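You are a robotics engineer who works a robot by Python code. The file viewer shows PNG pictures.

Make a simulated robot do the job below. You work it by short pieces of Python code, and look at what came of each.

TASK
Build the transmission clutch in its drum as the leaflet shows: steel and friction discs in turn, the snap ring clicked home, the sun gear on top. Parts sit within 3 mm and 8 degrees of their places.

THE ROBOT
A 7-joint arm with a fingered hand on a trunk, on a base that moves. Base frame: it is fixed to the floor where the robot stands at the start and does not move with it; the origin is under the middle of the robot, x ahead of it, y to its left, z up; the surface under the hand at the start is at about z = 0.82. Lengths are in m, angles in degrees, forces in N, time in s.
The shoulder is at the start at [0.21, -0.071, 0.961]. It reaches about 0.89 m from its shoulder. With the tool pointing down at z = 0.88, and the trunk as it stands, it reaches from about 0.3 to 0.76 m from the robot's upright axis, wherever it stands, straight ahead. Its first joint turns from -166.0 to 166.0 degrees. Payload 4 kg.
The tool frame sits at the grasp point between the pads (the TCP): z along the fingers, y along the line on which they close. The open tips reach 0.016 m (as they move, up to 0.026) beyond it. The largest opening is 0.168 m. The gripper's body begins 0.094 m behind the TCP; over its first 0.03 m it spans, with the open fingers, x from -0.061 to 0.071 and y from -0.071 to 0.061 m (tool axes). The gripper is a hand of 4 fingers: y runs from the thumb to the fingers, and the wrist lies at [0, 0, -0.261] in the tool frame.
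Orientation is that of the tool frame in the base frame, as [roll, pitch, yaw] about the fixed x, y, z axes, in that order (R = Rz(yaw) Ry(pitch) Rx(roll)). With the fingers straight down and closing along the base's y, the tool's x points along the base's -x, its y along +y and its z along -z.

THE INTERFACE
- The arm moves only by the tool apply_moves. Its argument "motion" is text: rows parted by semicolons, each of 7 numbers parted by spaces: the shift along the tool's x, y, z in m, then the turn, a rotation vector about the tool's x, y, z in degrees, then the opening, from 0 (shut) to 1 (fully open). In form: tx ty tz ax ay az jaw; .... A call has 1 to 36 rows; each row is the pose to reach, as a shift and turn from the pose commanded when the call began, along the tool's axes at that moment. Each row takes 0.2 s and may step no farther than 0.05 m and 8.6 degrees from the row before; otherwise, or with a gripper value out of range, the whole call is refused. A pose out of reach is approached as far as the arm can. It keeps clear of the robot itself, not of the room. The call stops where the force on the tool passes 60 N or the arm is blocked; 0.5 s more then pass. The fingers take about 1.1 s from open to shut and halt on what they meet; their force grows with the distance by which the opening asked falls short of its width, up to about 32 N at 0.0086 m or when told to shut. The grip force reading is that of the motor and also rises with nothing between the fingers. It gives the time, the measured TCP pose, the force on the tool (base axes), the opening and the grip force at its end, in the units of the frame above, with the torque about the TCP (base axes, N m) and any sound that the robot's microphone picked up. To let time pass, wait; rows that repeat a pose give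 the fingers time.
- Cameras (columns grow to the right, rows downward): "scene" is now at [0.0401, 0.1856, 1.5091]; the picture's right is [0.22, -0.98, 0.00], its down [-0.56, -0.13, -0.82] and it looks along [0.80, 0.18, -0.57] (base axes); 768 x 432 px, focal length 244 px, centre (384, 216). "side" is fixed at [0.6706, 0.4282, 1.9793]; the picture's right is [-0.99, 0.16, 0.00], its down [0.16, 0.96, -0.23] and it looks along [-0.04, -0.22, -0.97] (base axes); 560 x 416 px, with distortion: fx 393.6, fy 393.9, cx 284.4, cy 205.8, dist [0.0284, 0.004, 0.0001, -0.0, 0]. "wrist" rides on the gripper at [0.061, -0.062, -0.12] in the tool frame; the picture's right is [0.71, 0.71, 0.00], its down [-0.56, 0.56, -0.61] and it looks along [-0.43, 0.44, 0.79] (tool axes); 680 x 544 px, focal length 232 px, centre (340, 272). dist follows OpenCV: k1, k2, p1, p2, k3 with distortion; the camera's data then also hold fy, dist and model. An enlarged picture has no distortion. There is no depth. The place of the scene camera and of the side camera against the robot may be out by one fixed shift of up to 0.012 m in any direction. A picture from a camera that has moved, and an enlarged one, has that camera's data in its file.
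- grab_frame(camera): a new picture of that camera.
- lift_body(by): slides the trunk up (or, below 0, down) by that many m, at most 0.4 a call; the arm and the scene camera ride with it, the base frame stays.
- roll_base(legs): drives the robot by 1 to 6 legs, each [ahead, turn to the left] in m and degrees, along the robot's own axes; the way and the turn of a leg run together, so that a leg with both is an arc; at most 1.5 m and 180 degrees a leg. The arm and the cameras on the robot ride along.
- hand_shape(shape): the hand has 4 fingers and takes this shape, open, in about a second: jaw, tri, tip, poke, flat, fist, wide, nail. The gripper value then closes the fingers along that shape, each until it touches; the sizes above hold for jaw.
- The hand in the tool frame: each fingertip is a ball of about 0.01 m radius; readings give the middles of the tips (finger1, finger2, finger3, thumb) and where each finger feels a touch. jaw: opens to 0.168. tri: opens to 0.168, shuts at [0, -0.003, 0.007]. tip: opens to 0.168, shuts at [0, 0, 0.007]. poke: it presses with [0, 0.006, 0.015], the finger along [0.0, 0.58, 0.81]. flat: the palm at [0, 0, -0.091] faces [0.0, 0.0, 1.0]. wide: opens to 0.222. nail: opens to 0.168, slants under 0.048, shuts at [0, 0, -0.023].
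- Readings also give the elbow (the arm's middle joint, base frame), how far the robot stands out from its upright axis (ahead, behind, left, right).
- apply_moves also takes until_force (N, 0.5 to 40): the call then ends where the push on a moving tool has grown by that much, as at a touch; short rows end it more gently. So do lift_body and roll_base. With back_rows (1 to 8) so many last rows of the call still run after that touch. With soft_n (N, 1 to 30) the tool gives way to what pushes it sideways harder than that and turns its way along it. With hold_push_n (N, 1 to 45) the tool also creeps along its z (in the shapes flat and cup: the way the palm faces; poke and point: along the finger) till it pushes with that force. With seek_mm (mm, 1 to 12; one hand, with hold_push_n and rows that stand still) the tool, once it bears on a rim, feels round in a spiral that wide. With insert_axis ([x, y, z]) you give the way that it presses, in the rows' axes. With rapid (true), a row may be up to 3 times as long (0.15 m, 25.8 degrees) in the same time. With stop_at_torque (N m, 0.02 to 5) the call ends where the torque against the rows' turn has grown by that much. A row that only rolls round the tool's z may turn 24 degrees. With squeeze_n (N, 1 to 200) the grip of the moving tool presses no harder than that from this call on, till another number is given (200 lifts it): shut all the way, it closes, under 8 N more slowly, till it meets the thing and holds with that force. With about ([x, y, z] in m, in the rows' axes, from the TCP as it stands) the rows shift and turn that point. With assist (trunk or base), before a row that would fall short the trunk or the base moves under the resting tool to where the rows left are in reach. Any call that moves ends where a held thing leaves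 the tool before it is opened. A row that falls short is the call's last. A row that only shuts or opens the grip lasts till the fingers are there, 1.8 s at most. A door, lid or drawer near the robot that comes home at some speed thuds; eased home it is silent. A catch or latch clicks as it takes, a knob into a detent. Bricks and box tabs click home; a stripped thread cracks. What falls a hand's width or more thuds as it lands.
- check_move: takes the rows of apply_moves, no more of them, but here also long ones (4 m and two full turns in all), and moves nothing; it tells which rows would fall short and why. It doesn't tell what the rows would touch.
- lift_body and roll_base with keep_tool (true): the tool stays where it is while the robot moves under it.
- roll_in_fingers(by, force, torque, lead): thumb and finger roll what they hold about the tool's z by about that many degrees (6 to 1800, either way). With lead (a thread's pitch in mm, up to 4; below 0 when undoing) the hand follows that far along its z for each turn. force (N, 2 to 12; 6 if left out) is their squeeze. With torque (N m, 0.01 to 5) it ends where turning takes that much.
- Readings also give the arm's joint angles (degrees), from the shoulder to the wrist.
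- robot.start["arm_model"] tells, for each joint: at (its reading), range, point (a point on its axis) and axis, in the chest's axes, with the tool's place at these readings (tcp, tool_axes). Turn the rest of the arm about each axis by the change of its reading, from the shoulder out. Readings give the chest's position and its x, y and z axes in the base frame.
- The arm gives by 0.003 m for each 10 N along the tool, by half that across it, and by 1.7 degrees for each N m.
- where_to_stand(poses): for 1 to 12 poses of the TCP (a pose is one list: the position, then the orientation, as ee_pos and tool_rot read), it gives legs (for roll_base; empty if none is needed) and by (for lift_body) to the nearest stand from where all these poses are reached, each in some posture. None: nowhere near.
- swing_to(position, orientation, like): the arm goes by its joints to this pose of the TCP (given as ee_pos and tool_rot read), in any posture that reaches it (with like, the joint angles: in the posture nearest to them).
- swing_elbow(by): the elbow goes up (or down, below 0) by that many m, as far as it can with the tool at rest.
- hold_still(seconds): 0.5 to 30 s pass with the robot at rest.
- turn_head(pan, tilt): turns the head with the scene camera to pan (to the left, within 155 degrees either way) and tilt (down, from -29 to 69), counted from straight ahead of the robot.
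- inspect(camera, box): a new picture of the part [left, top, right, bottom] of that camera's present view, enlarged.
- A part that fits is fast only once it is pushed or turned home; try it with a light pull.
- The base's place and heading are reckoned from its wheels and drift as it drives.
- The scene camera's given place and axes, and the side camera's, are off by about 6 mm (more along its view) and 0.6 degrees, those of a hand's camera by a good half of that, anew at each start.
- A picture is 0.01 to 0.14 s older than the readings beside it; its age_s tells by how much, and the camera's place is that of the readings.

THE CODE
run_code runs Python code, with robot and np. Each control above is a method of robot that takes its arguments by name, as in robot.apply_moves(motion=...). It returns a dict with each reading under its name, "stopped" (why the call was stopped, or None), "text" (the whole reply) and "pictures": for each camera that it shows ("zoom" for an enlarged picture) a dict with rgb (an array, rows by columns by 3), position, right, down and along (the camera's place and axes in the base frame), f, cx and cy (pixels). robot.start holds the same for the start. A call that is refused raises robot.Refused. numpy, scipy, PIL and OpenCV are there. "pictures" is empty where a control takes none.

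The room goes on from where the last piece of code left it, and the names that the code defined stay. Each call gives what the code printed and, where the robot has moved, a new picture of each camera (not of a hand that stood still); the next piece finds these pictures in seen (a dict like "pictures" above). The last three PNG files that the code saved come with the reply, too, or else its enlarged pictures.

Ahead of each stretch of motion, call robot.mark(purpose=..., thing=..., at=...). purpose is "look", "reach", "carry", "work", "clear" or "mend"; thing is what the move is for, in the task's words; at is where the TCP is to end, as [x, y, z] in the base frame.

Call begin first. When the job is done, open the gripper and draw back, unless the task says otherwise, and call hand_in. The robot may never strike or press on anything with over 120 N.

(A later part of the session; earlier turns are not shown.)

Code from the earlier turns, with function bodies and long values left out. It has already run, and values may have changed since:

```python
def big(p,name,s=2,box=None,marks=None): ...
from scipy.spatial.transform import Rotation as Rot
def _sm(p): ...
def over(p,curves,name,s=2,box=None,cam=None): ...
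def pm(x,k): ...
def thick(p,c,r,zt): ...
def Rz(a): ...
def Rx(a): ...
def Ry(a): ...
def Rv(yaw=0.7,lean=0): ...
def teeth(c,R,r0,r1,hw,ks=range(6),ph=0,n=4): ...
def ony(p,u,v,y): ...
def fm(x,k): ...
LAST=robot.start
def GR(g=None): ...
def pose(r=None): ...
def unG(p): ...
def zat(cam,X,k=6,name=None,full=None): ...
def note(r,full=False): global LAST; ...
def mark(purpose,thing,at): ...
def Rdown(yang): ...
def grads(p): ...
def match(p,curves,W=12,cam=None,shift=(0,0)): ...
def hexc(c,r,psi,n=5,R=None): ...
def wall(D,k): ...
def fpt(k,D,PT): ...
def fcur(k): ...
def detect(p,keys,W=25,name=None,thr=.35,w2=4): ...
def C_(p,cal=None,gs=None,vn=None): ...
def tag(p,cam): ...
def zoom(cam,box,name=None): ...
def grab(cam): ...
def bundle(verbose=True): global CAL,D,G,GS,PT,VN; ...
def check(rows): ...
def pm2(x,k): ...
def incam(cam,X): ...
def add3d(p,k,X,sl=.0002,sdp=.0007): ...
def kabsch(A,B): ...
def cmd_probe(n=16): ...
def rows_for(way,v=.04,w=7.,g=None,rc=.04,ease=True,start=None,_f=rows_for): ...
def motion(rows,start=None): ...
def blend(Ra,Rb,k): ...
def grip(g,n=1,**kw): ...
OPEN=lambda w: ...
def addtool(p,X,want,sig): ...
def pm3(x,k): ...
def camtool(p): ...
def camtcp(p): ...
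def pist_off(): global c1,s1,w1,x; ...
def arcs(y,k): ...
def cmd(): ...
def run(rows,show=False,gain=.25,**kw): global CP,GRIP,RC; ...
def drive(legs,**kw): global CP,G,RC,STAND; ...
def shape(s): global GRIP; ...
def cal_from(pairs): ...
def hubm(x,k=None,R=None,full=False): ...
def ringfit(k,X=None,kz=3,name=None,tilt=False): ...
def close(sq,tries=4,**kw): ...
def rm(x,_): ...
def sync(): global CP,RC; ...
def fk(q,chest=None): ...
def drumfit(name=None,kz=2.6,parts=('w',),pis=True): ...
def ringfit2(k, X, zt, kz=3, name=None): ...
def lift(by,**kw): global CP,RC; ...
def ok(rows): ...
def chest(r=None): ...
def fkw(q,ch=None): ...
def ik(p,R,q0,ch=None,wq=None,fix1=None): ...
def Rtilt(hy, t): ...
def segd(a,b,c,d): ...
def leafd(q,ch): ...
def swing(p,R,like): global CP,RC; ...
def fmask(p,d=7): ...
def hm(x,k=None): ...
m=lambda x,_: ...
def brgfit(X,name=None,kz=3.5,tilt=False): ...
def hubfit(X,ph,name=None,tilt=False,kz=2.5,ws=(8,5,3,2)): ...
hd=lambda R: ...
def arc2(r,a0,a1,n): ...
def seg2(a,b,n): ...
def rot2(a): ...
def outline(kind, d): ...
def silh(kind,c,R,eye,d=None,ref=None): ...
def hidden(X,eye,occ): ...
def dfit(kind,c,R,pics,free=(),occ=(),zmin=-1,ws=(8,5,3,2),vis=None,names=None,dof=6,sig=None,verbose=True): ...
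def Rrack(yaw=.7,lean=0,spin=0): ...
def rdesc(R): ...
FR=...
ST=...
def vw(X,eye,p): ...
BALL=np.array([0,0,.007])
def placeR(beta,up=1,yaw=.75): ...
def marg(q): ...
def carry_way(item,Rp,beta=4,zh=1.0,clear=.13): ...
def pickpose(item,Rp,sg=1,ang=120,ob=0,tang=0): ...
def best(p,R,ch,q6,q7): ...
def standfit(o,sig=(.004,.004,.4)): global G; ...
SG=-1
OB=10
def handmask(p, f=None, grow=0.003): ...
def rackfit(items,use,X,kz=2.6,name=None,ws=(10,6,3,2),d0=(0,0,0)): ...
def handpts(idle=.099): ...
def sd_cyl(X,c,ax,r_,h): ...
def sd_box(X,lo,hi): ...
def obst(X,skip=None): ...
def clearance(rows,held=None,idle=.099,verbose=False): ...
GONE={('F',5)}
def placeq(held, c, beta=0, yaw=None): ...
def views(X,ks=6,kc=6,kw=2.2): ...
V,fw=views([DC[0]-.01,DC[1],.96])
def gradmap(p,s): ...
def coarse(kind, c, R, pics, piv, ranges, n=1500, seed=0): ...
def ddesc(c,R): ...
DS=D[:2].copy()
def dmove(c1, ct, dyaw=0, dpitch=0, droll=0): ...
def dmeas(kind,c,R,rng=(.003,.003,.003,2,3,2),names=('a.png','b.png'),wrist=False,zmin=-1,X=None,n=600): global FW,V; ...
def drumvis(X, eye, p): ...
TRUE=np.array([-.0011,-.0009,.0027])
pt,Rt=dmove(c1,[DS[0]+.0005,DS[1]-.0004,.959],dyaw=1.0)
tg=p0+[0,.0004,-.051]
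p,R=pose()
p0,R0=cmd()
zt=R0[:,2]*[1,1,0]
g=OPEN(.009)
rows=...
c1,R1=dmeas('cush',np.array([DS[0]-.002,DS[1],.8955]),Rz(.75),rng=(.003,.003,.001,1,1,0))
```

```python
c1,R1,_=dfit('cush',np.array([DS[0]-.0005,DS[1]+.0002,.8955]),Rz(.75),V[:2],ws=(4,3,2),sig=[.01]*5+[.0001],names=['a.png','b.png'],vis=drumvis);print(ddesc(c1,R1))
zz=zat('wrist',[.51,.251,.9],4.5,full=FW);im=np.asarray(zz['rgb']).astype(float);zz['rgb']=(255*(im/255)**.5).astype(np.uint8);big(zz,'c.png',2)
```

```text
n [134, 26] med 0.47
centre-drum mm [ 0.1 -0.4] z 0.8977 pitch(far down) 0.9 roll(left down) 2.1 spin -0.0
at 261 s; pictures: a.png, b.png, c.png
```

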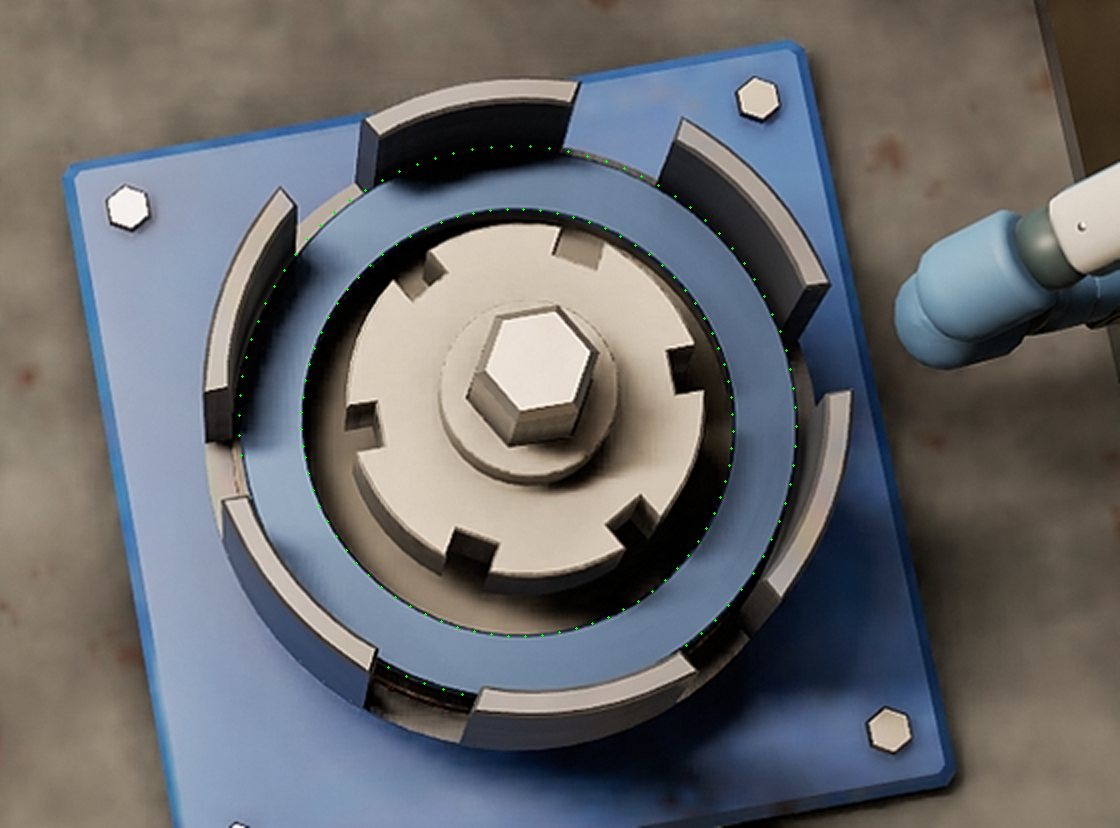

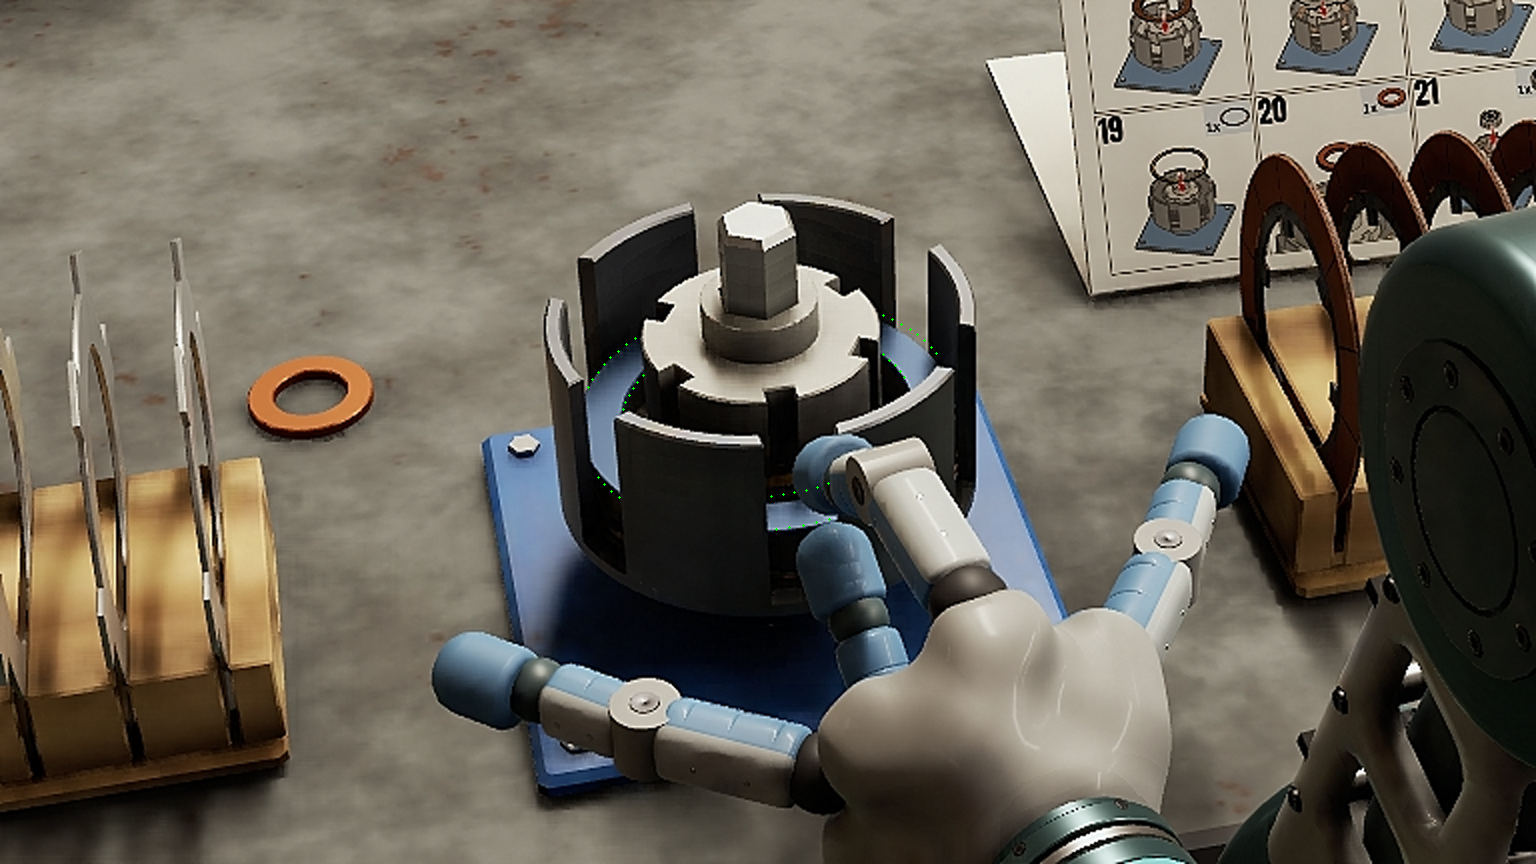

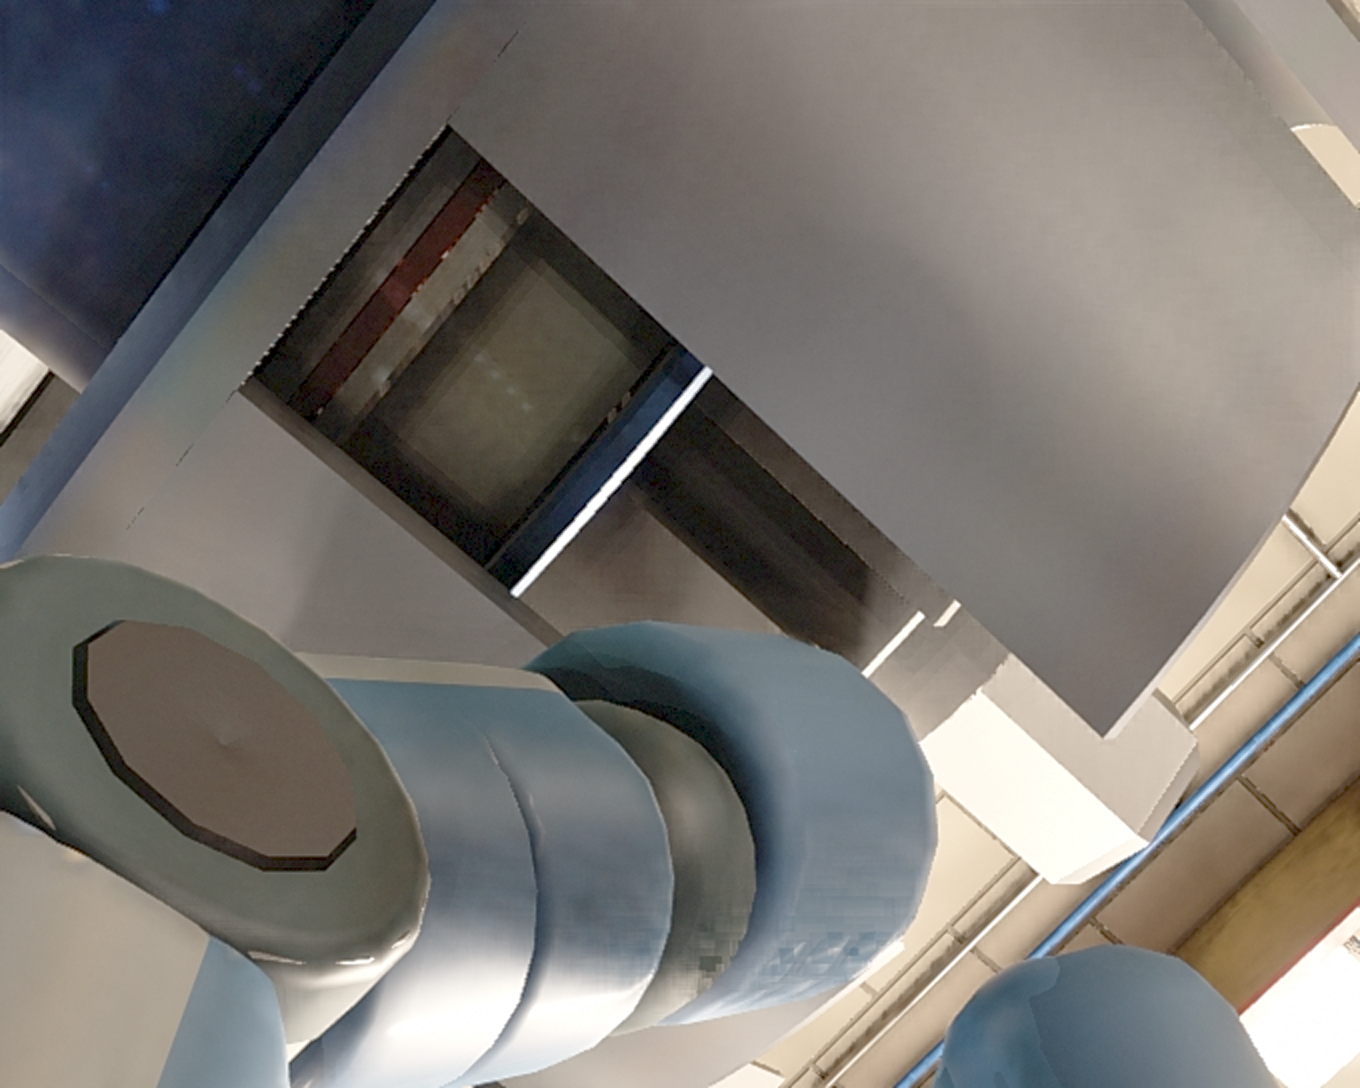

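```python
def simq(rows,q=None):
    q=np.array(LAST['joint angles'] if q is None else q);ch=chest();Q=[];E=0
    for p,R,g in rows:
        q,e=ik(p,R,q,ch);Q.append(q);E=max(E,e)
    Q=np.array(Q);print('sim end',Q[-1].round(),'err %.4f'%E,'min margin',round(min(marg(q) for q in Q)),'max step',abs(np.diff(Q,axis=0)).max().round());return Q
def to_pick_rows(item,Rp,tang=0,gap=.03,w=.0095):
    pc,Rp_=pickpose(item,Rp,SG,ob=OB,tang=tang);p0,R0=cmd()
    way=[(p0+[-.015,0,.035],R0),(pc-.085*Rp_[:,2]+[0,-.015*np.sign(pc[1]-.25),0],Rp_),(pc-gap*Rp_[:,2],Rp_)]
    return rows_for(way,v=.04,w=8,rc=.04,g=OPEN(w)),pc,Rp_
sync();rows,pc,Rp_=to_pick_rows(ST[0],.070);print(len(rows));clearance(rows,None,.124);Q=simq(rows);print(ok(rows))
for i in (2,4):
    rr,_,_=to_pick_rows(ST[i],.070);Q=simq(rr)
```

```text
17
drum24/1000 drum33/1000 drum36/1000 drum40/1000 drum46/1000 drum53/1000 drum62/1000 drum71/1000 drum80/1000 S082/1000 S075/1000 S069/1000 S066/1000 S065/1000 S050/1000 S023/1000 S013/1000
sim end [-35.  39.  23.  92.   6.  25.  94.] err 0.0142 min margin 0 max step 72.0
CHECK: would fall short: row 5, 6, 7, 8, 9, 10, 11, 12, 13, 14, 15, 16, 17 (row 5: joint 4, 5 at its end (1 is at the shoulder); short by 0.014 m and 8.0 degrees; another posture of the arm reaches the last pose; with assist the robot looks for a place from which the rows are in reach)
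False
sim end [-13.  23.  47. 140. -84. -81.  11.] err 0.1722 min margin 0 max step 45.0
sim end [-18.  22.  50. 135. -84. -84.  13.] err 0.1850 min margin 0 max step 43.0
at 261 s; pictures: scene, wrist, side
```

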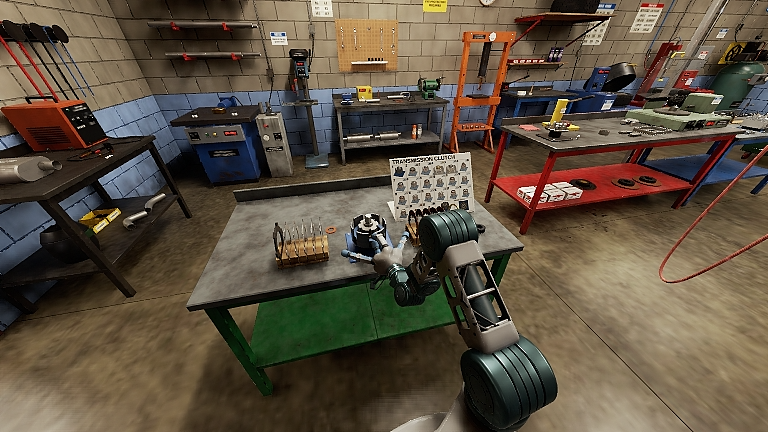

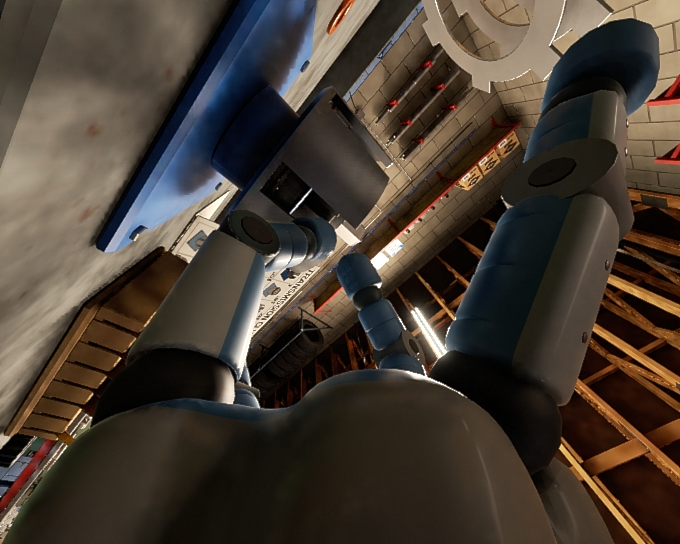

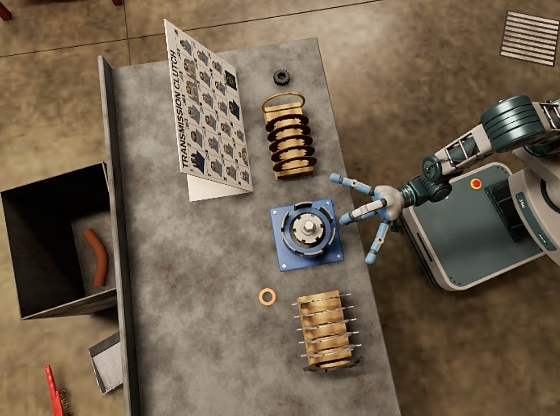

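```python
def jrows(way,qend,g=None,v=.04,w=7.,wq=7.,nmid=None,start=None,q0=None,lead=1,tail=1):
    """way: Cartesian waypoints; the first `lead` and last `tail` stretches are straight, the stretch between follows the joints"""
    ch=chest();st=start or cmd();q=np.array(LAST['joint angles'] if q0 is None else q0,float)
    for p,R in way[:lead]: q,_=ik(p,R,q,ch)
    qb=np.array(qend,float)
    for p,R in way[::-1][:tail+1]: qb,e=ik(p,R,qb,ch,fix1=qend[0])
    a=way[lead-1] if lead else st;b=way[-tail-1];fa=fkw(q,ch);fb=fkw(qb,ch);mid=[]
    for s in np.linspace(0,1,11)[1:-1]:
        p,R,_=fkw(q+s*(qb-q),ch);mid.append((p+(1-s)*(a[0]-fa[0])+s*(b[0]-fb[0]),R))
    W=list(way[:lead])+mid+list(way[-tail-1:])
    rows=rows_for(W,v=v,w=w,rc=.03,g=g,start=st);return rows
def to_pick_rows(item,Rp,q1,tang=0,gap=.03,w=.0095,up=.04):
    pc,Rp_=pickpose(item,Rp,SG,ob=OB,tang=tang);p0,R0=cmd()
    way=[(p0+[0,0,up],R0),(pc-(gap+.045)*Rp_[:,2],Rp_),(pc-gap*Rp_[:,2],Rp_)]
    az=np.degrees(np.arctan2(pc[1]-.25,.5))
    return jrows(way,[q1,-q1-az+13,30,80,0,30,90],g=OPEN(w)),pc,Rp_
for i,q1 in ((0,35),(0,15),(2,15),(4,0),(5,-15)):
    rows,pc,Rp_=to_pick_rows(ST[i],.070,q1);print(i,q1,len(rows));clearance(rows,None,.124);Q=simq(rows);print(ok(rows))
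```

```text
0 35 21
drum16/1000 drum15/1000 drum10/1000 drum-11/1000 drum-34/1000 drum-45/1000 drum-42/1000 drum-31/1000 drum-17/1000 drum-1/1000 S09/1000 S05/1000 S04/1000 S05/1000 S012/1000 S022/1000 S033/1000 S046/1000 S048/1000 S024/1000 S013/1000
sim end [  3. -17.  18.  99.  18.  25. 103.] err 0.0000 min margin 19 max step 10.0
True
0 15 21
drum16/1000 drum16/1000 drum11/1000 drum-7/1000 drum-30/1000 drum-42/1000 drum-41/1000 drum-31/1000 drum-17/1000 drum0/1000 S010/1000 S05/1000 S04/1000 S05/1000 S013/1000 S023/1000 S034/1000 S046/1000 S048/1000 S024/1000 S013/1000
sim end [  2. -15.  18.  99.  18.  24. 103.] err 0.0000 min margin 18 max step 10.0
True
2 15 21
drum16/1000 drum14/1000 drum10/1000 drum-21/1000 drum-36/1000 drum-48/1000 drum-37/1000 drum-19/1000 S0-6/1000 S0-8/1000 S0-9/1000 S1-6/1000 S1-10/1000 S10/1000 S110/1000 S121/1000 S232/1000 S245/1000 S248/1000 S224/1000 S213/1000
sim end [ -4. -16.  23.  92.  23.  28. 105.] err 0.0000 min margin 18 max step 10.0
True
4 0 21
drum16/1000 drum13/1000 drum8/1000 drum-21/1000 drum-36/1000 drum-48/1000 drum-25/1000 S0-10/1000 S0-10/1000 S1-8/1000 S1-10/1000 S2-11/1000 S2-10/1000 S3-1/1000 S35/1000 S318/1000 S330/1000 S444/1000 S448/1000 S425/1000 S413/1000
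sim end [-10. -16.  31.  81.  28.  32. 105.] err 0.0000 min margin 19 max step 11.0
True
5 -15 22
drum16/1000 drum14/1000 drum6/1000 drum-17/1000 drum-31/1000 drum-44/1000 drum-28/1000 S0-10/1000 S1-13/1000 S1-11/1000 S2-11/1000 S0-15/1000 S0-11/1000 S3-5/1000 S3-1/1000 S45/1000 S418/1000 S430/1000 S544/1000 S547/1000 S523/1000 S512/1000
sim end [-13. -15.  35.  74.  31.  35. 105.] err 0.0000 min margin 18 max step 10.0
True
at 261 s; pictures: scene, wrist, side
```

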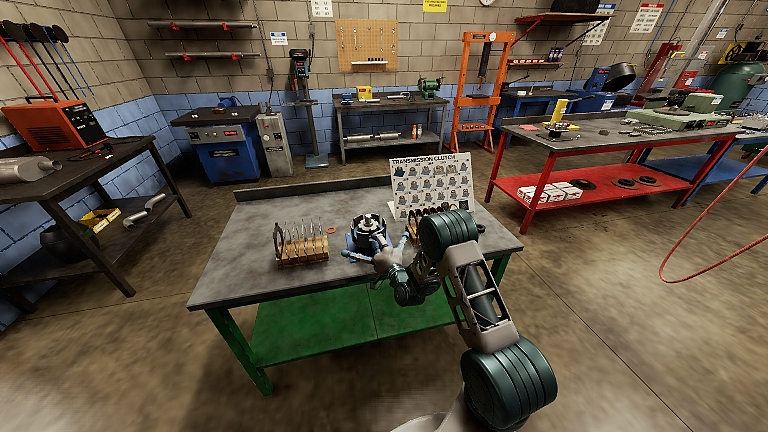

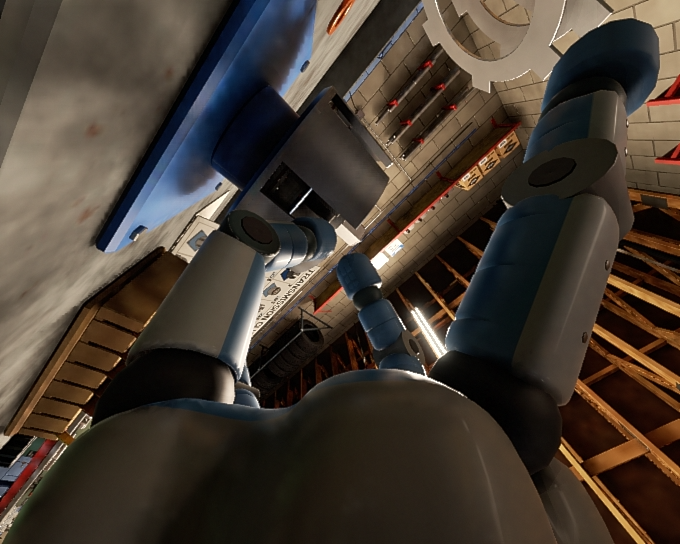

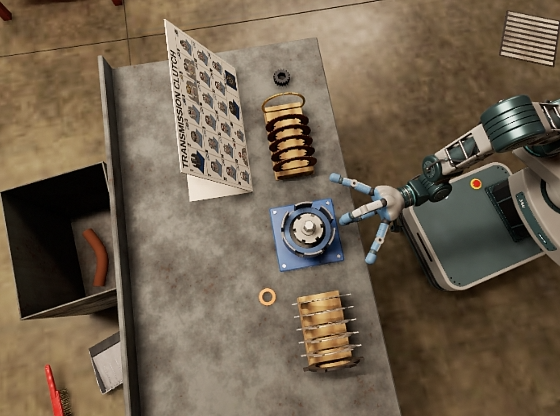

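```python
def jrows(way,qend,g=None,v=.04,w=7.,start=None,q0=None,lead=1,tail=1,bump=(0,0,0),skew=1.):
    ch=chest();st=start or cmd();q=np.array(LAST['joint angles'] if q0 is None else q0,float)
    for p,R in way[:lead]: q,_=ik(p,R,q,ch)
    qb=np.array(qend,float)
    for p,R in way[::-1][:tail+1]: qb,e=ik(p,R,qb,ch,fix1=qend[0])
    a=way[lead-1] if lead else st;b=way[-tail-1];fa=fkw(q,ch);fb=fkw(qb,ch);mid=[]
    for s in np.linspace(0,1,15)[1:-1]:
        p,R,_=fkw(q+s*(qb-q),ch);mid.append((p+(1-s)*(a[0]-fa[0])+s*(b[0]-fb[0])+np.array(bump)*np.sin(np.pi*s**skew),R))
    return rows_for(list(way[:lead])+mid+list(way[-tail-1:]),v=v,w=w,rc=.03,g=g,start=st)
def to_pick_rows(item,Rp,q1,tang=0,gap=.03,w=.0095,up=.03,bump=(-.04,0,.08),skew=.75):
    pc,Rp_=pickpose(item,Rp,SG,ob=OB,tang=tang);p0,R0=cmd()
    way=[(p0+[-.005,0,up],R0),(pc-(gap+.03)*Rp_[:,2],Rp_),(pc-gap*Rp_[:,2],Rp_)]
    az=np.degrees(np.arctan2(pc[1]-.25,.5))
    return jrows(way,[q1,-q1-az+13,30,80,0,30,90],g=OPEN(w),bump=bump,skew=skew),pc,Rp_
for i,q1 in ((0,10),(4,-10)):
  for bump in ((-.04,0,.08),(-.02,0,.10)):
    rows,pc,Rp_=to_pick_rows(ST[i],.070,q1,bump=bump);print(i,q1,len(rows));clearance(rows,None,.124);Q=simq(rows);print(ok(rows))
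print(np.array([a[0] for a in rows]).round(3))
```

```text
0 10 20
drum19/1000 drum35/1000 drum47/1000 drum35/1000 drum28/1000 drum22/1000 drum16/1000 drum15/1000 drum20/1000 drum31/1000 S042/1000 S038/1000 S036/1000 S035/1000 S035/1000 S036/1000 S038/1000 S041/1000 S024/1000 S013/1000
sim end [  2. -15.  18.  99.  18.  24. 103.] err 0.0000 min margin 9 max step 10.0
True
0 10 21
drum19/1000 drum31/1000 drum51/1000 drum47/1000 drum45/1000 shaft37/1000 shaft35/1000 drum32/1000 drum25/1000 drum24/1000 drum30/1000 drum42/1000 S043/1000 S040/1000 S038/1000 S038/1000 S038/1000 S039/1000 S041/1000 S024/1000 S013/1000
sim end [  5. -19.  18.  99.  19.  25. 103.] err 0.0000 min margin 12 max step 11.0
True
4 -10 21
drum19/1000 drum29/1000 drum37/1000 drum26/1000 drum23/1000 drum17/1000 drum11/1000 drum16/1000 S124/1000 S121/1000 S222/1000 S220/1000 S015/1000 S323/1000 S324/1000 S328/1000 S331/1000 S435/1000 S440/1000 S424/1000 S413/1000
sim end [-10. -15.  30.  81.  28.  32. 105.] err 0.0000 min margin 12 max step 10.0
True
4 -10 21
drum19/1000 drum28/1000 drum44/1000 drum40/1000 shaft20/1000 shaft19/1000 drum32/1000 drum27/1000 drum33/1000 S133/1000 S233/1000 S020/1000 S09/1000 S019/1000 S329/1000 S331/1000 S333/1000 S435/1000 S440/1000 S424/1000 S413/1000
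sim end [ -8. -19.  31.  80.  29.  32. 106.] err 0.0000 min margin 14 max step 11.0
True
[[0.47  0.244 0.948]
 [0.476 0.265 0.976]
 [0.486 0.295 0.998]
 [0.498 0.328 1.013]
 [0.511 0.361 1.023]
 [0.522 0.39  1.029]
 [0.533 0.415 1.032]
 [0.541 0.436 1.033]
 [0.547 0.455 1.033]
 [0.551 0.47  1.032]
 [0.553 0.484 1.03 ]
 [0.553 0.497 1.029]
 [0.551 0.508 1.027]
 [0.547 0.518 1.025]
 [0.54  0.528 1.023]
 [0.533 0.538 1.022]
 [0.523 0.548 1.02 ]
 [0.512 0.557 1.018]
 [0.5   0.566 1.016]
 [0.508 0.569 1.002]
 [0.515 0.569 0.992]]
at 261 s; pictures: scene, wrist, side
```

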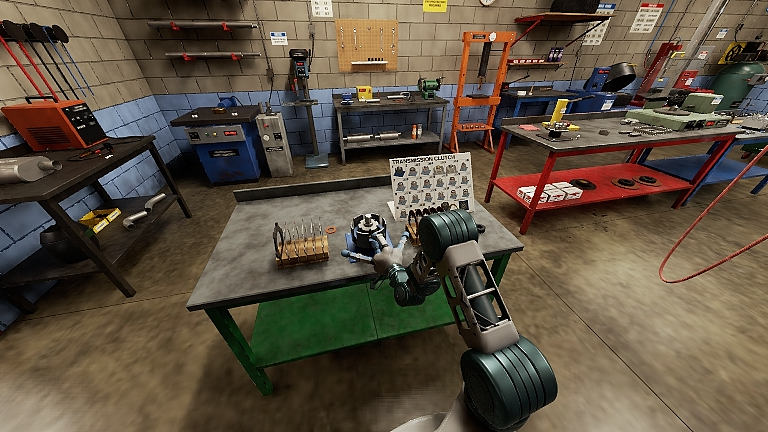

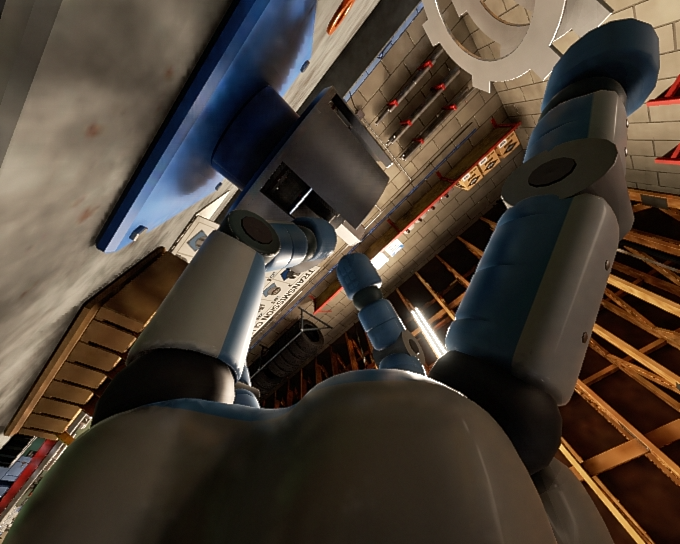

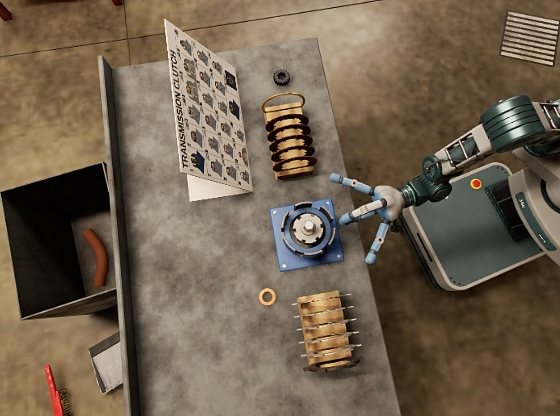

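```python
s=grab('side');big(s,'a.png',2)
s=grab('scene');big(s,'b.png',2)
print(LAST['text'])
```

```text
clock: 261.2
ee_pos: [0.476, 0.2855, 0.9268]
tool_rot: [90.1, 0.0, 102.8]
wrist_force: [0.5, 0.7, 0.6]
ft_torque: [-0.02, 0.01, 0.01]
gripper_width: 0.0093
grip_force: 0.0
shape: tip
fingertips: [[0.1218, -0.0009, -0.0106], [0.0004, 0.0139, 0.0063], [-0.1219, 0.0, -0.011], [-0.0007, -0.0135, 0.0079]]
joint angles: [69.5, -63.8, 48.6, 122.4, -24.9, -80.2, -24.6]
elbow: [0.1499, 0.183, 1.197]
joints allow a turn about the tool's z of: [250.0, -240.0]
trunk travel left (down, up): [-0.536, 0.054]
robot x, y, heading: [-0.2217, 0.2749, 14.3]
stands out: [0.7, 0.259, 0.267, 0.297]
chest position: [-0.2217, 0.2732, 1.0523]
chest axes: [[0.9689, 0.2476, -0.0003], [-0.2476, 0.9689, 0.0001], [0.0003, 0.0, 1.0]]
head pan, tilt: [-26.0, 34.9]
at 261 s; pictures: a.png, b.png
```

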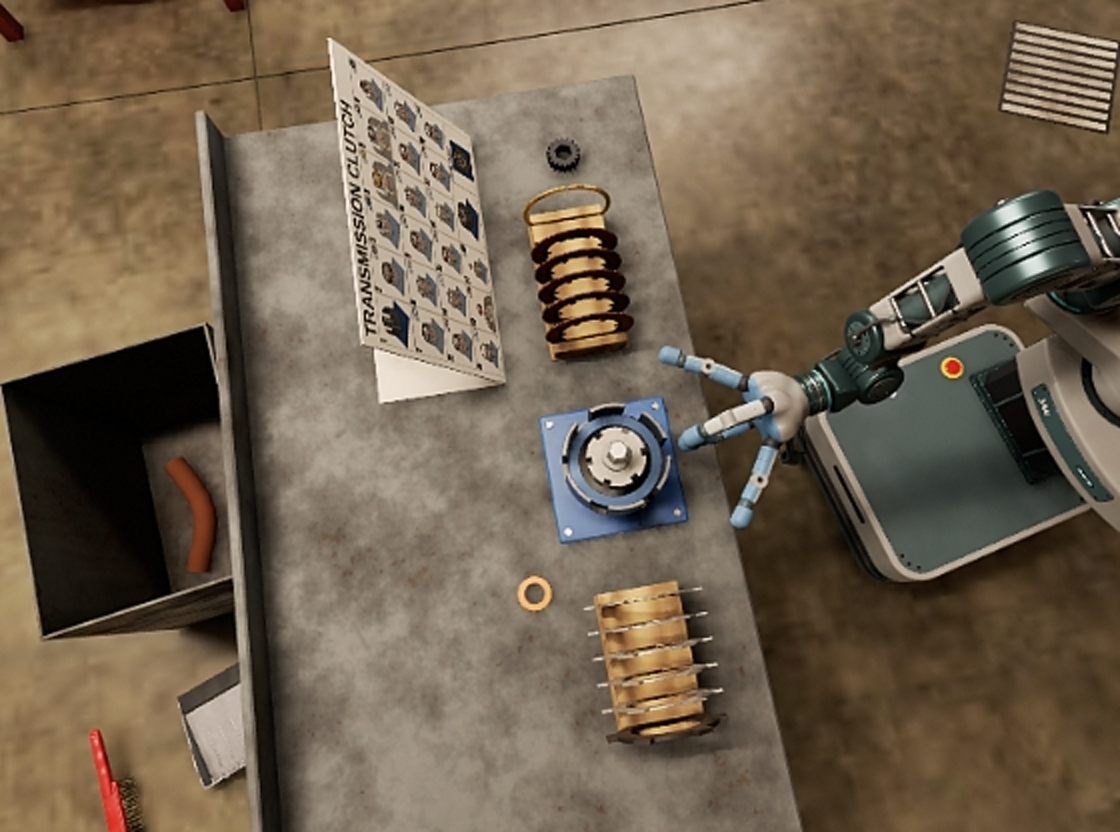

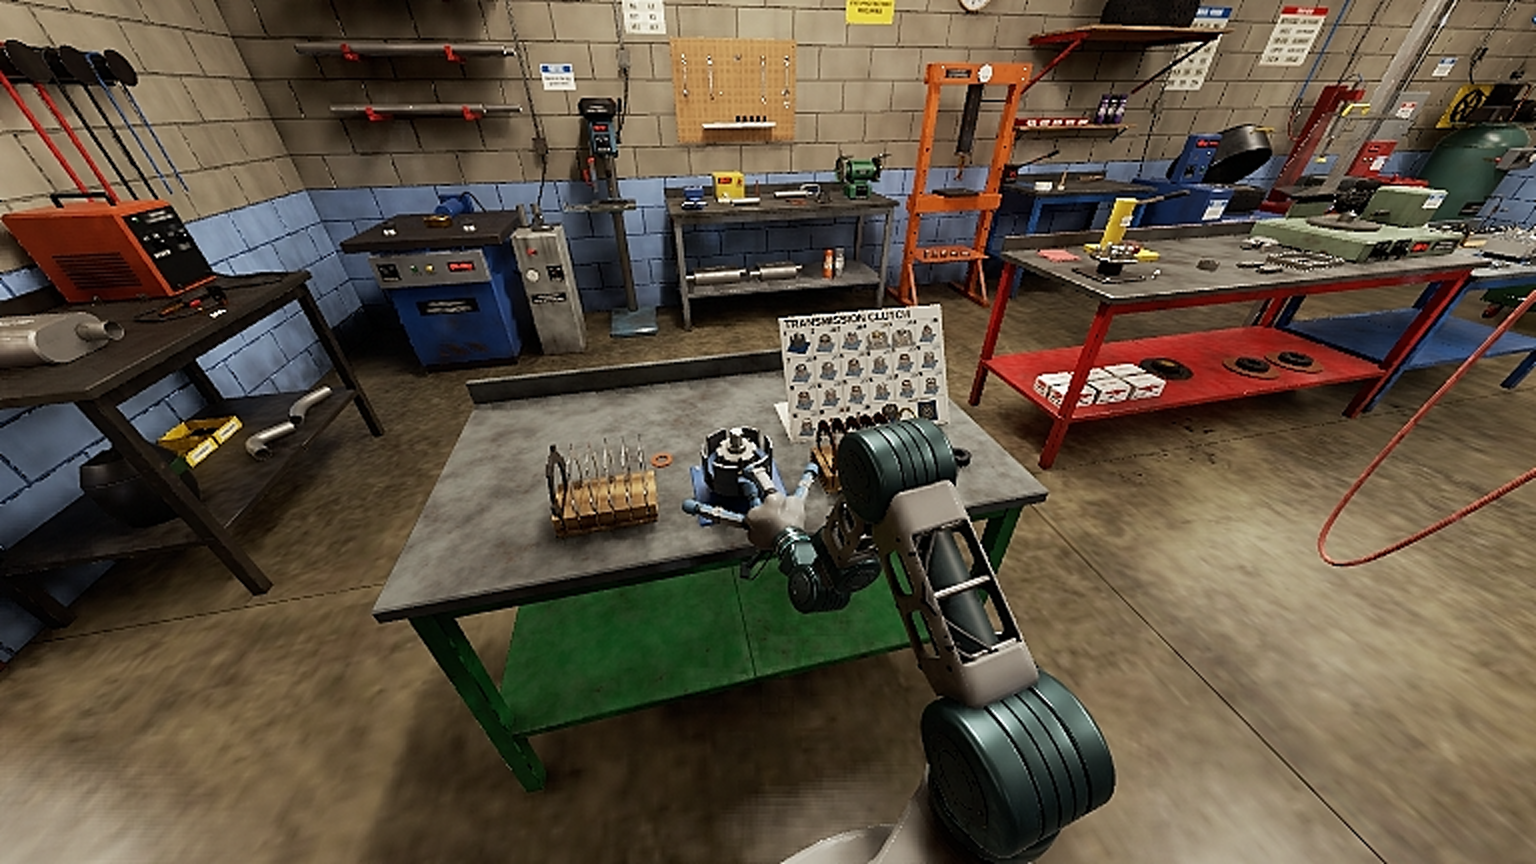

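```python
rows,pc,Rp_=to_pick_rows(ST[0],.070,10,bump=(-.03,0,.11))
print(len(rows),pc,Rp_);clearance(rows);Q=simq(rows);print(ok(rows))
print(np.array([r[0] for r in rows]).round(3))
```

```text
21 [0.5363 0.4407 0.9695] [[ 0.766   0.014   0.6427]
 [ 0.0107 -0.9999  0.009 ]
 [ 0.6428  0.     -0.766 ]]
drum19/1000 drum34/1000 drum48/1000 drum54/1000 shaft46/1000 shaft45/1000 shaft48/1000 drum49/1000 drum44/1000 drum43/1000 drum45/1000 drum52/1000 S052/1000 S047/1000 S044/1000 S042/1000 S041/1000 S041/1000 S041/1000 S024/1000 S013/1000
sim end [  4. -18.  18.  99.  19.  25. 103.] err 0.0000 min margin 10 max step 11.0
True
[[0.47  0.244 0.948]
 [0.47  0.26  0.98 ]
 [0.474 0.285 1.007]
 [0.479 0.31  1.027]
 [0.486 0.332 1.04 ]
 [0.492 0.351 1.048]
 [0.499 0.367 1.052]
 [0.505 0.38  1.053]
 [0.511 0.391 1.052]
 [0.515 0.399 1.049]
 [0.519 0.406 1.046]
 [0.521 0.411 1.042]
 [0.522 0.416 1.038]
 [0.521 0.42  1.034]
 [0.52  0.424 1.031]
 [0.517 0.428 1.027]
 [0.512 0.432 1.023]
 [0.506 0.435 1.02 ]
 [0.5   0.439 1.016]
 [0.51  0.44  1.001]
 [0.517 0.44  0.992]]
at 261 s; pictures: scene, wrist, side
```

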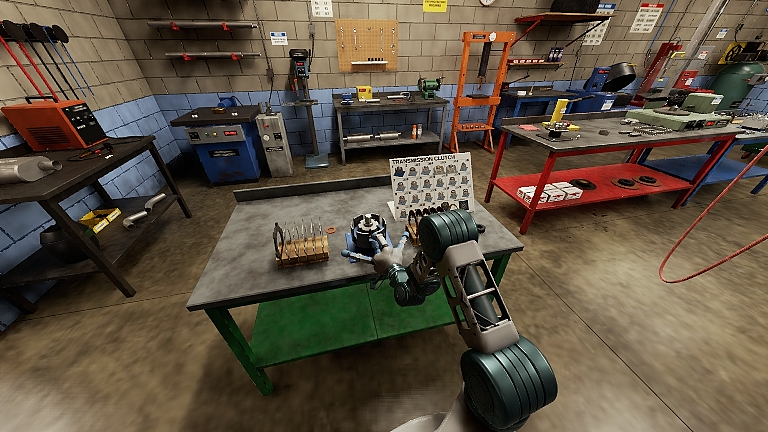

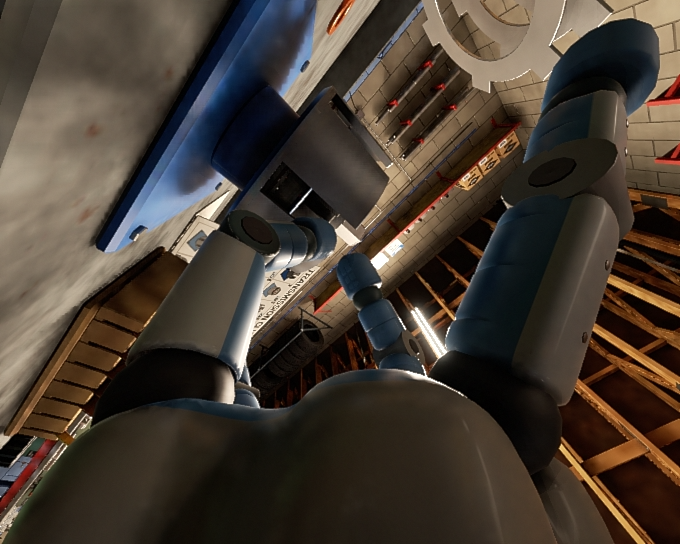

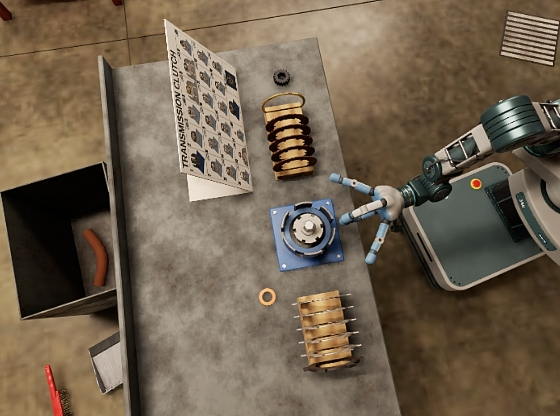

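```python
mark('reach','steel disc 1',pc);r=run(rows)
def items_of(nm):
    L=ST if nm=='S' else FR
    return [None if (nm,i) in GONE else it for i,it in enumerate(L)]
x,P_,R_=rackfit(items_of('S'),[0,1],ST[0][1]+[-.01,0,.03],2.2,'a.png',ws=(14,9,5,3,2))
print('target in tool mm',(R_.T@(pc+x-P_)*1000).round(1))
```

```text
t 265.9 p [0.5181 0.4397 0.9947] rot [-179.9, -40.0, 1.7] F [-0.8, 0.5, 0.3] M [-0.06, 0.04, -0.01] w 0.0091 g 0.0 stop None
    joints allow a turn about the tool's z of: [70.0, -270.0]
    err mm [ 1.1 -0.8  2.2] deg [0.08 0.   0.1 ] q [-2.1, -8.5, 17.5, 99.5, 16.1, 24.5, 101.3] chest z 1.0523
n [184] med 0.57
rack shift mm [ 3.5 -2.6  3.4] tcp(cam) [0.5185 0.439  0.9945]
target in tool mm [ 2.4  1.2 30.3]
at 266 s; pictures: scene, wrist, side, a.png
```

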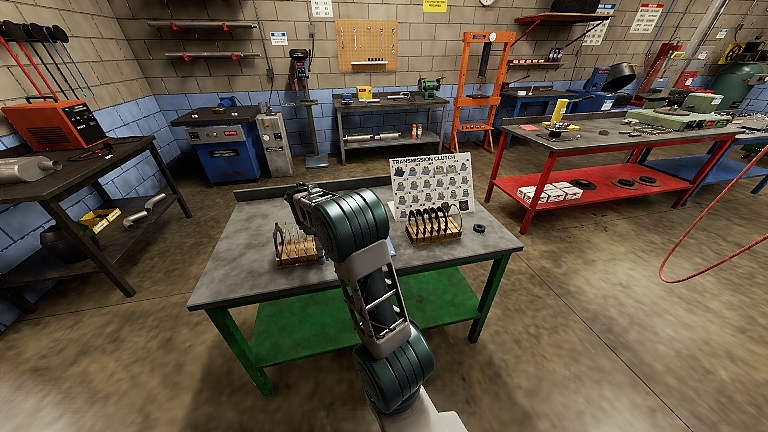

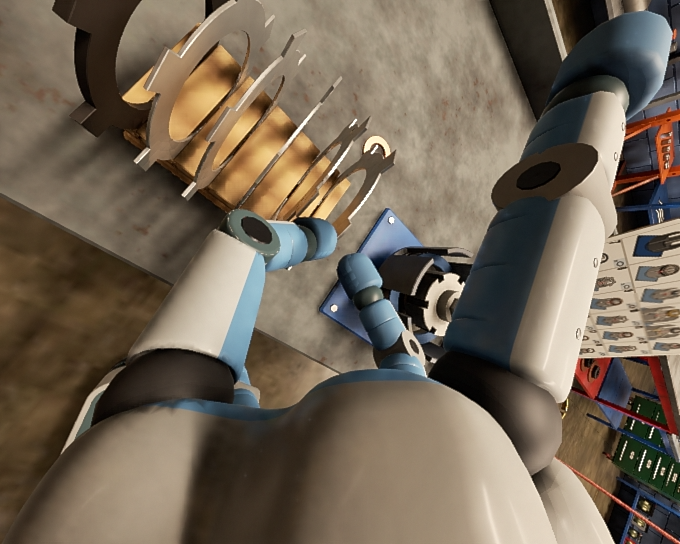

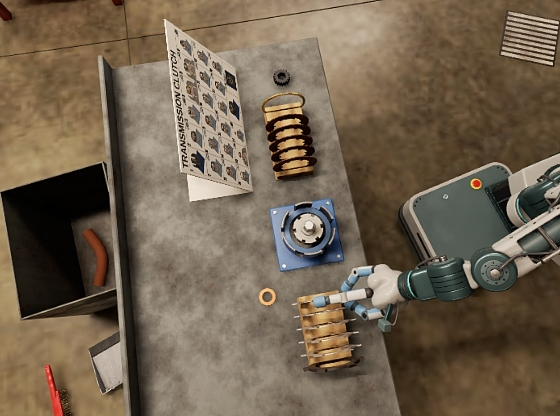

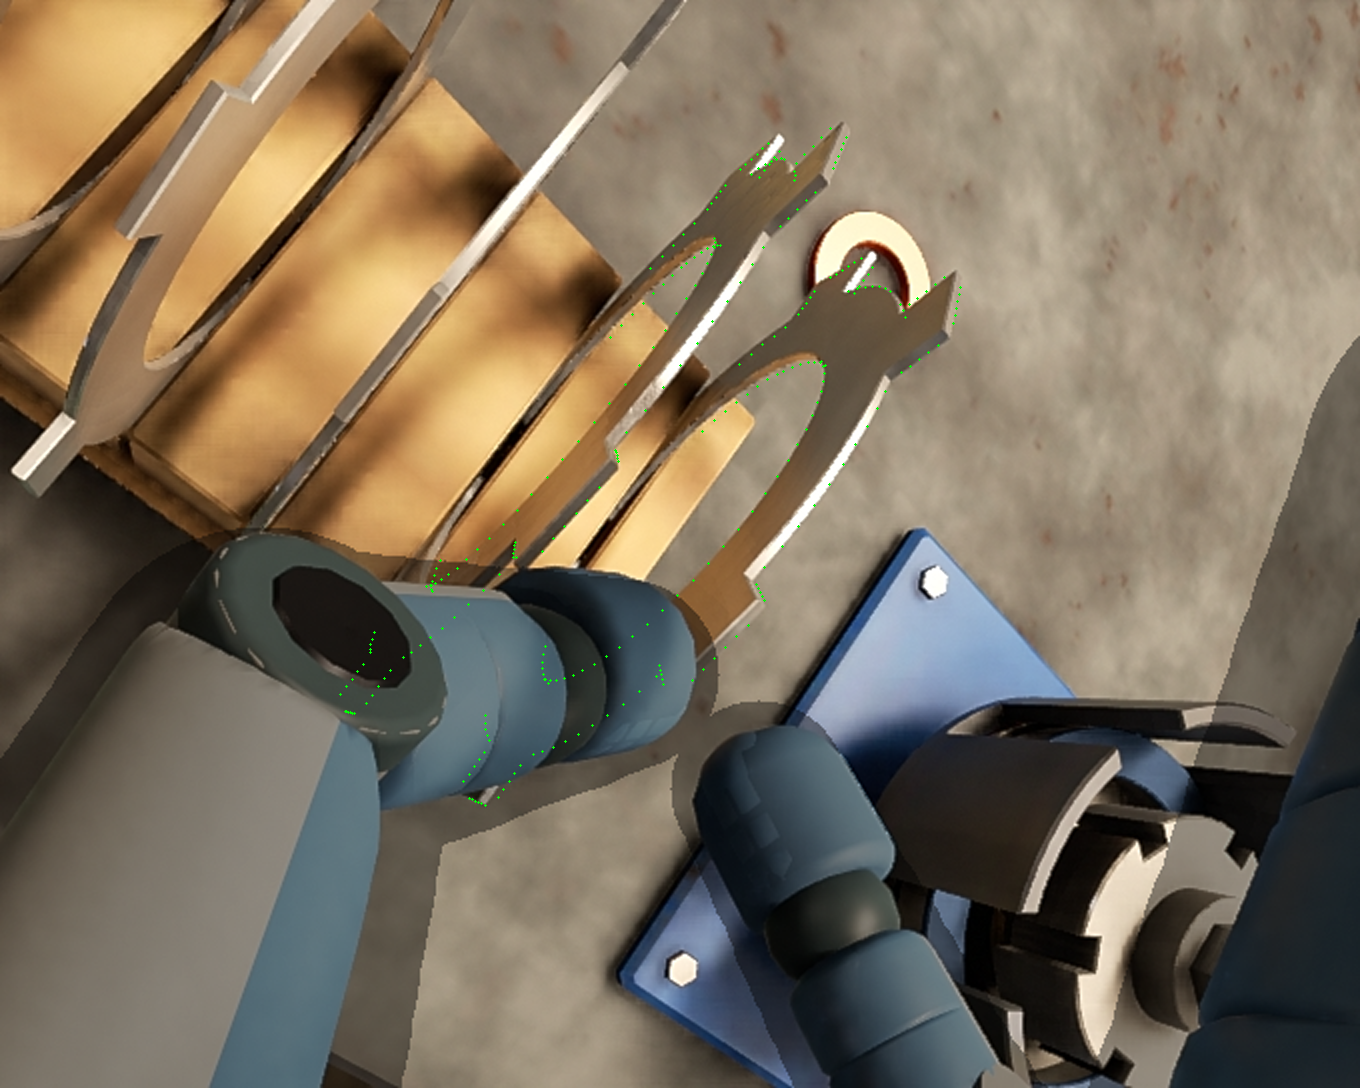

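```python
def onefit(nm,i,x,name=None,kz=2.2):
    its=items_of(nm);kind,c,R=its[i];f=grab('wrist');w=handmask(zat('wrist',c+[-.01,0,.03],kz,full=f),f)
    occ=[(k,cc+x,RR) for j,it in enumerate(its) if it is not None and j!=i for k,cc,RR in [it]]
    c1,R1,_=dfit(kind,c+x,R,[w],occ=occ,zmin=.873,ws=(5,3,2),sig=[.002,.002,.002,.001,.003,.001],names=[name] if name else None)
    print('own fit shift',((c1-c)*1000).round(1),'turn',np.degrees(Rot.from_matrix(R1@R.T).as_rotvec()).round(1));return [kind,c1,R1],camtcp(f)
it,(P_,R_)=onefit('S',0,x,'a.png')
p2,R2=pickpose(it,.070,SG,ob=OB);print('target in tool',(R_.T@(p2-P_)*1000).round(1))
GONE.add(('S',0));clearance([(pc,Rp_,0)]);GONE.discard(('S',0))
print(LAST['fingertips'])
```

```text
n [94] med 0.41
own fit shift [ 5.5 -2.9  0. ] turn [ 0.8 -1.2  0.4]
target in tool [ 0.2  2.7 33.9]
S13/1000
[[0.1238, 0.0006, -0.0115], [0.0004, 0.0139, 0.0063], [-0.1241, 0.0004, -0.0125], [0.0003, -0.0143, 0.0069]]
at 266 s; pictures: a.png
```

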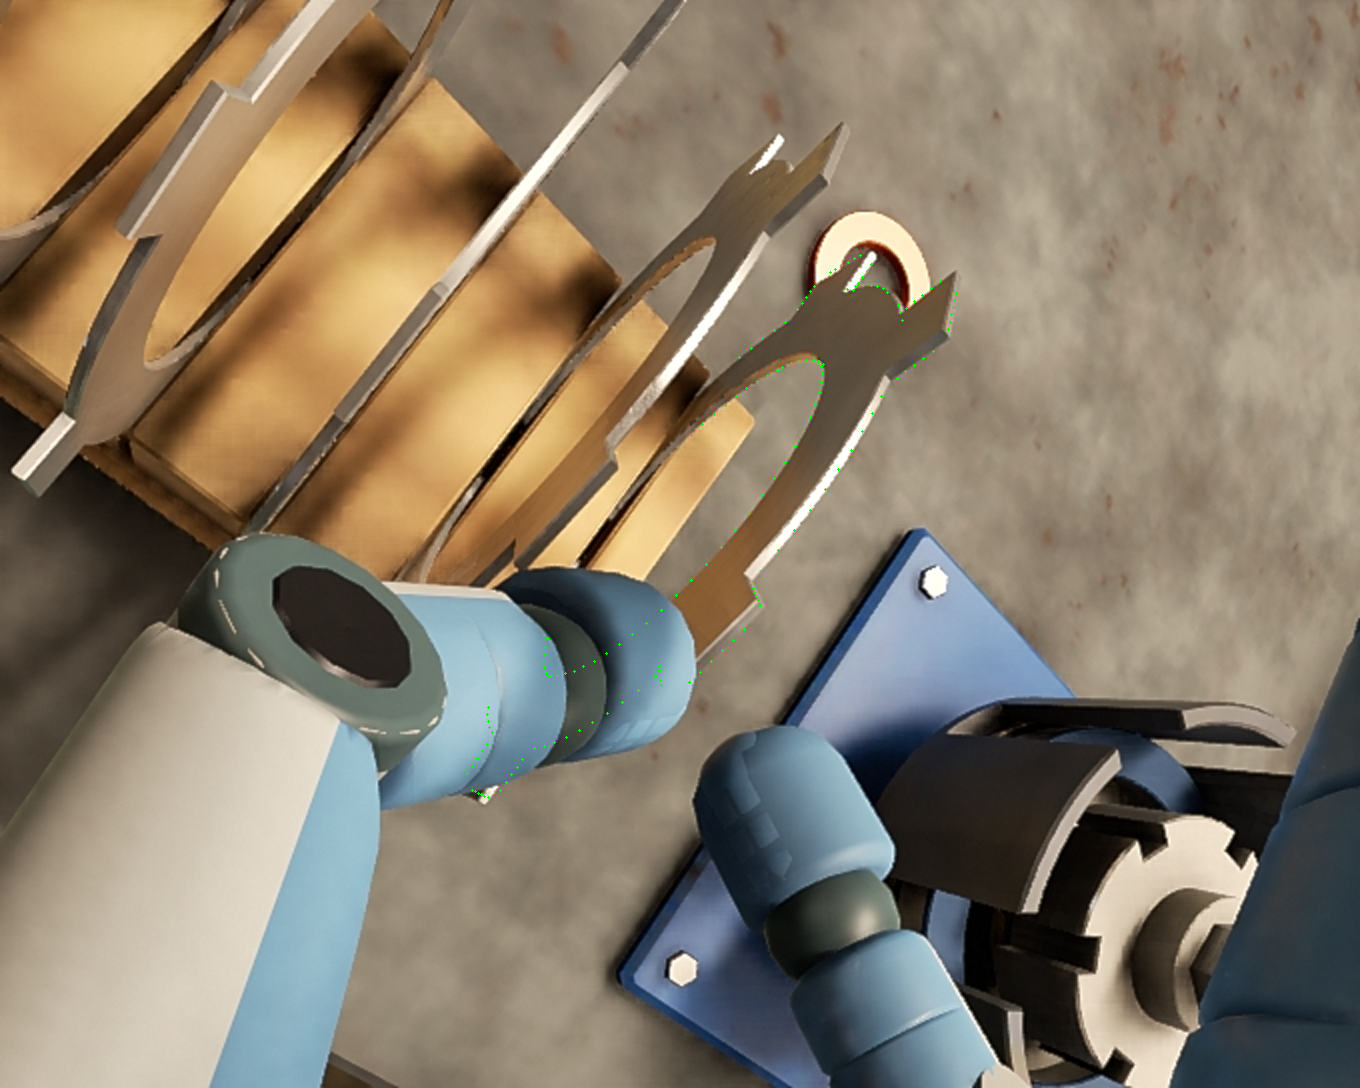

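```python
x,P_,R_=rackfit(items_of('S'),[0,1,2,3,4],ST[2][1]+[-.01,0,.03],1.8,'a.png',ws=(9,5,3,2),d0=x)
print('target in tool mm',(R_.T@(pc+x-P_)*1000).round(1))
```

```text
n [521] med 0.65
rack shift mm [ 3.8 -2.7  2.2] tcp(cam) [0.5185 0.439  0.9945]
target in tool mm [ 1.9  1.3 31.4]
at 266 s; pictures: a.png
```

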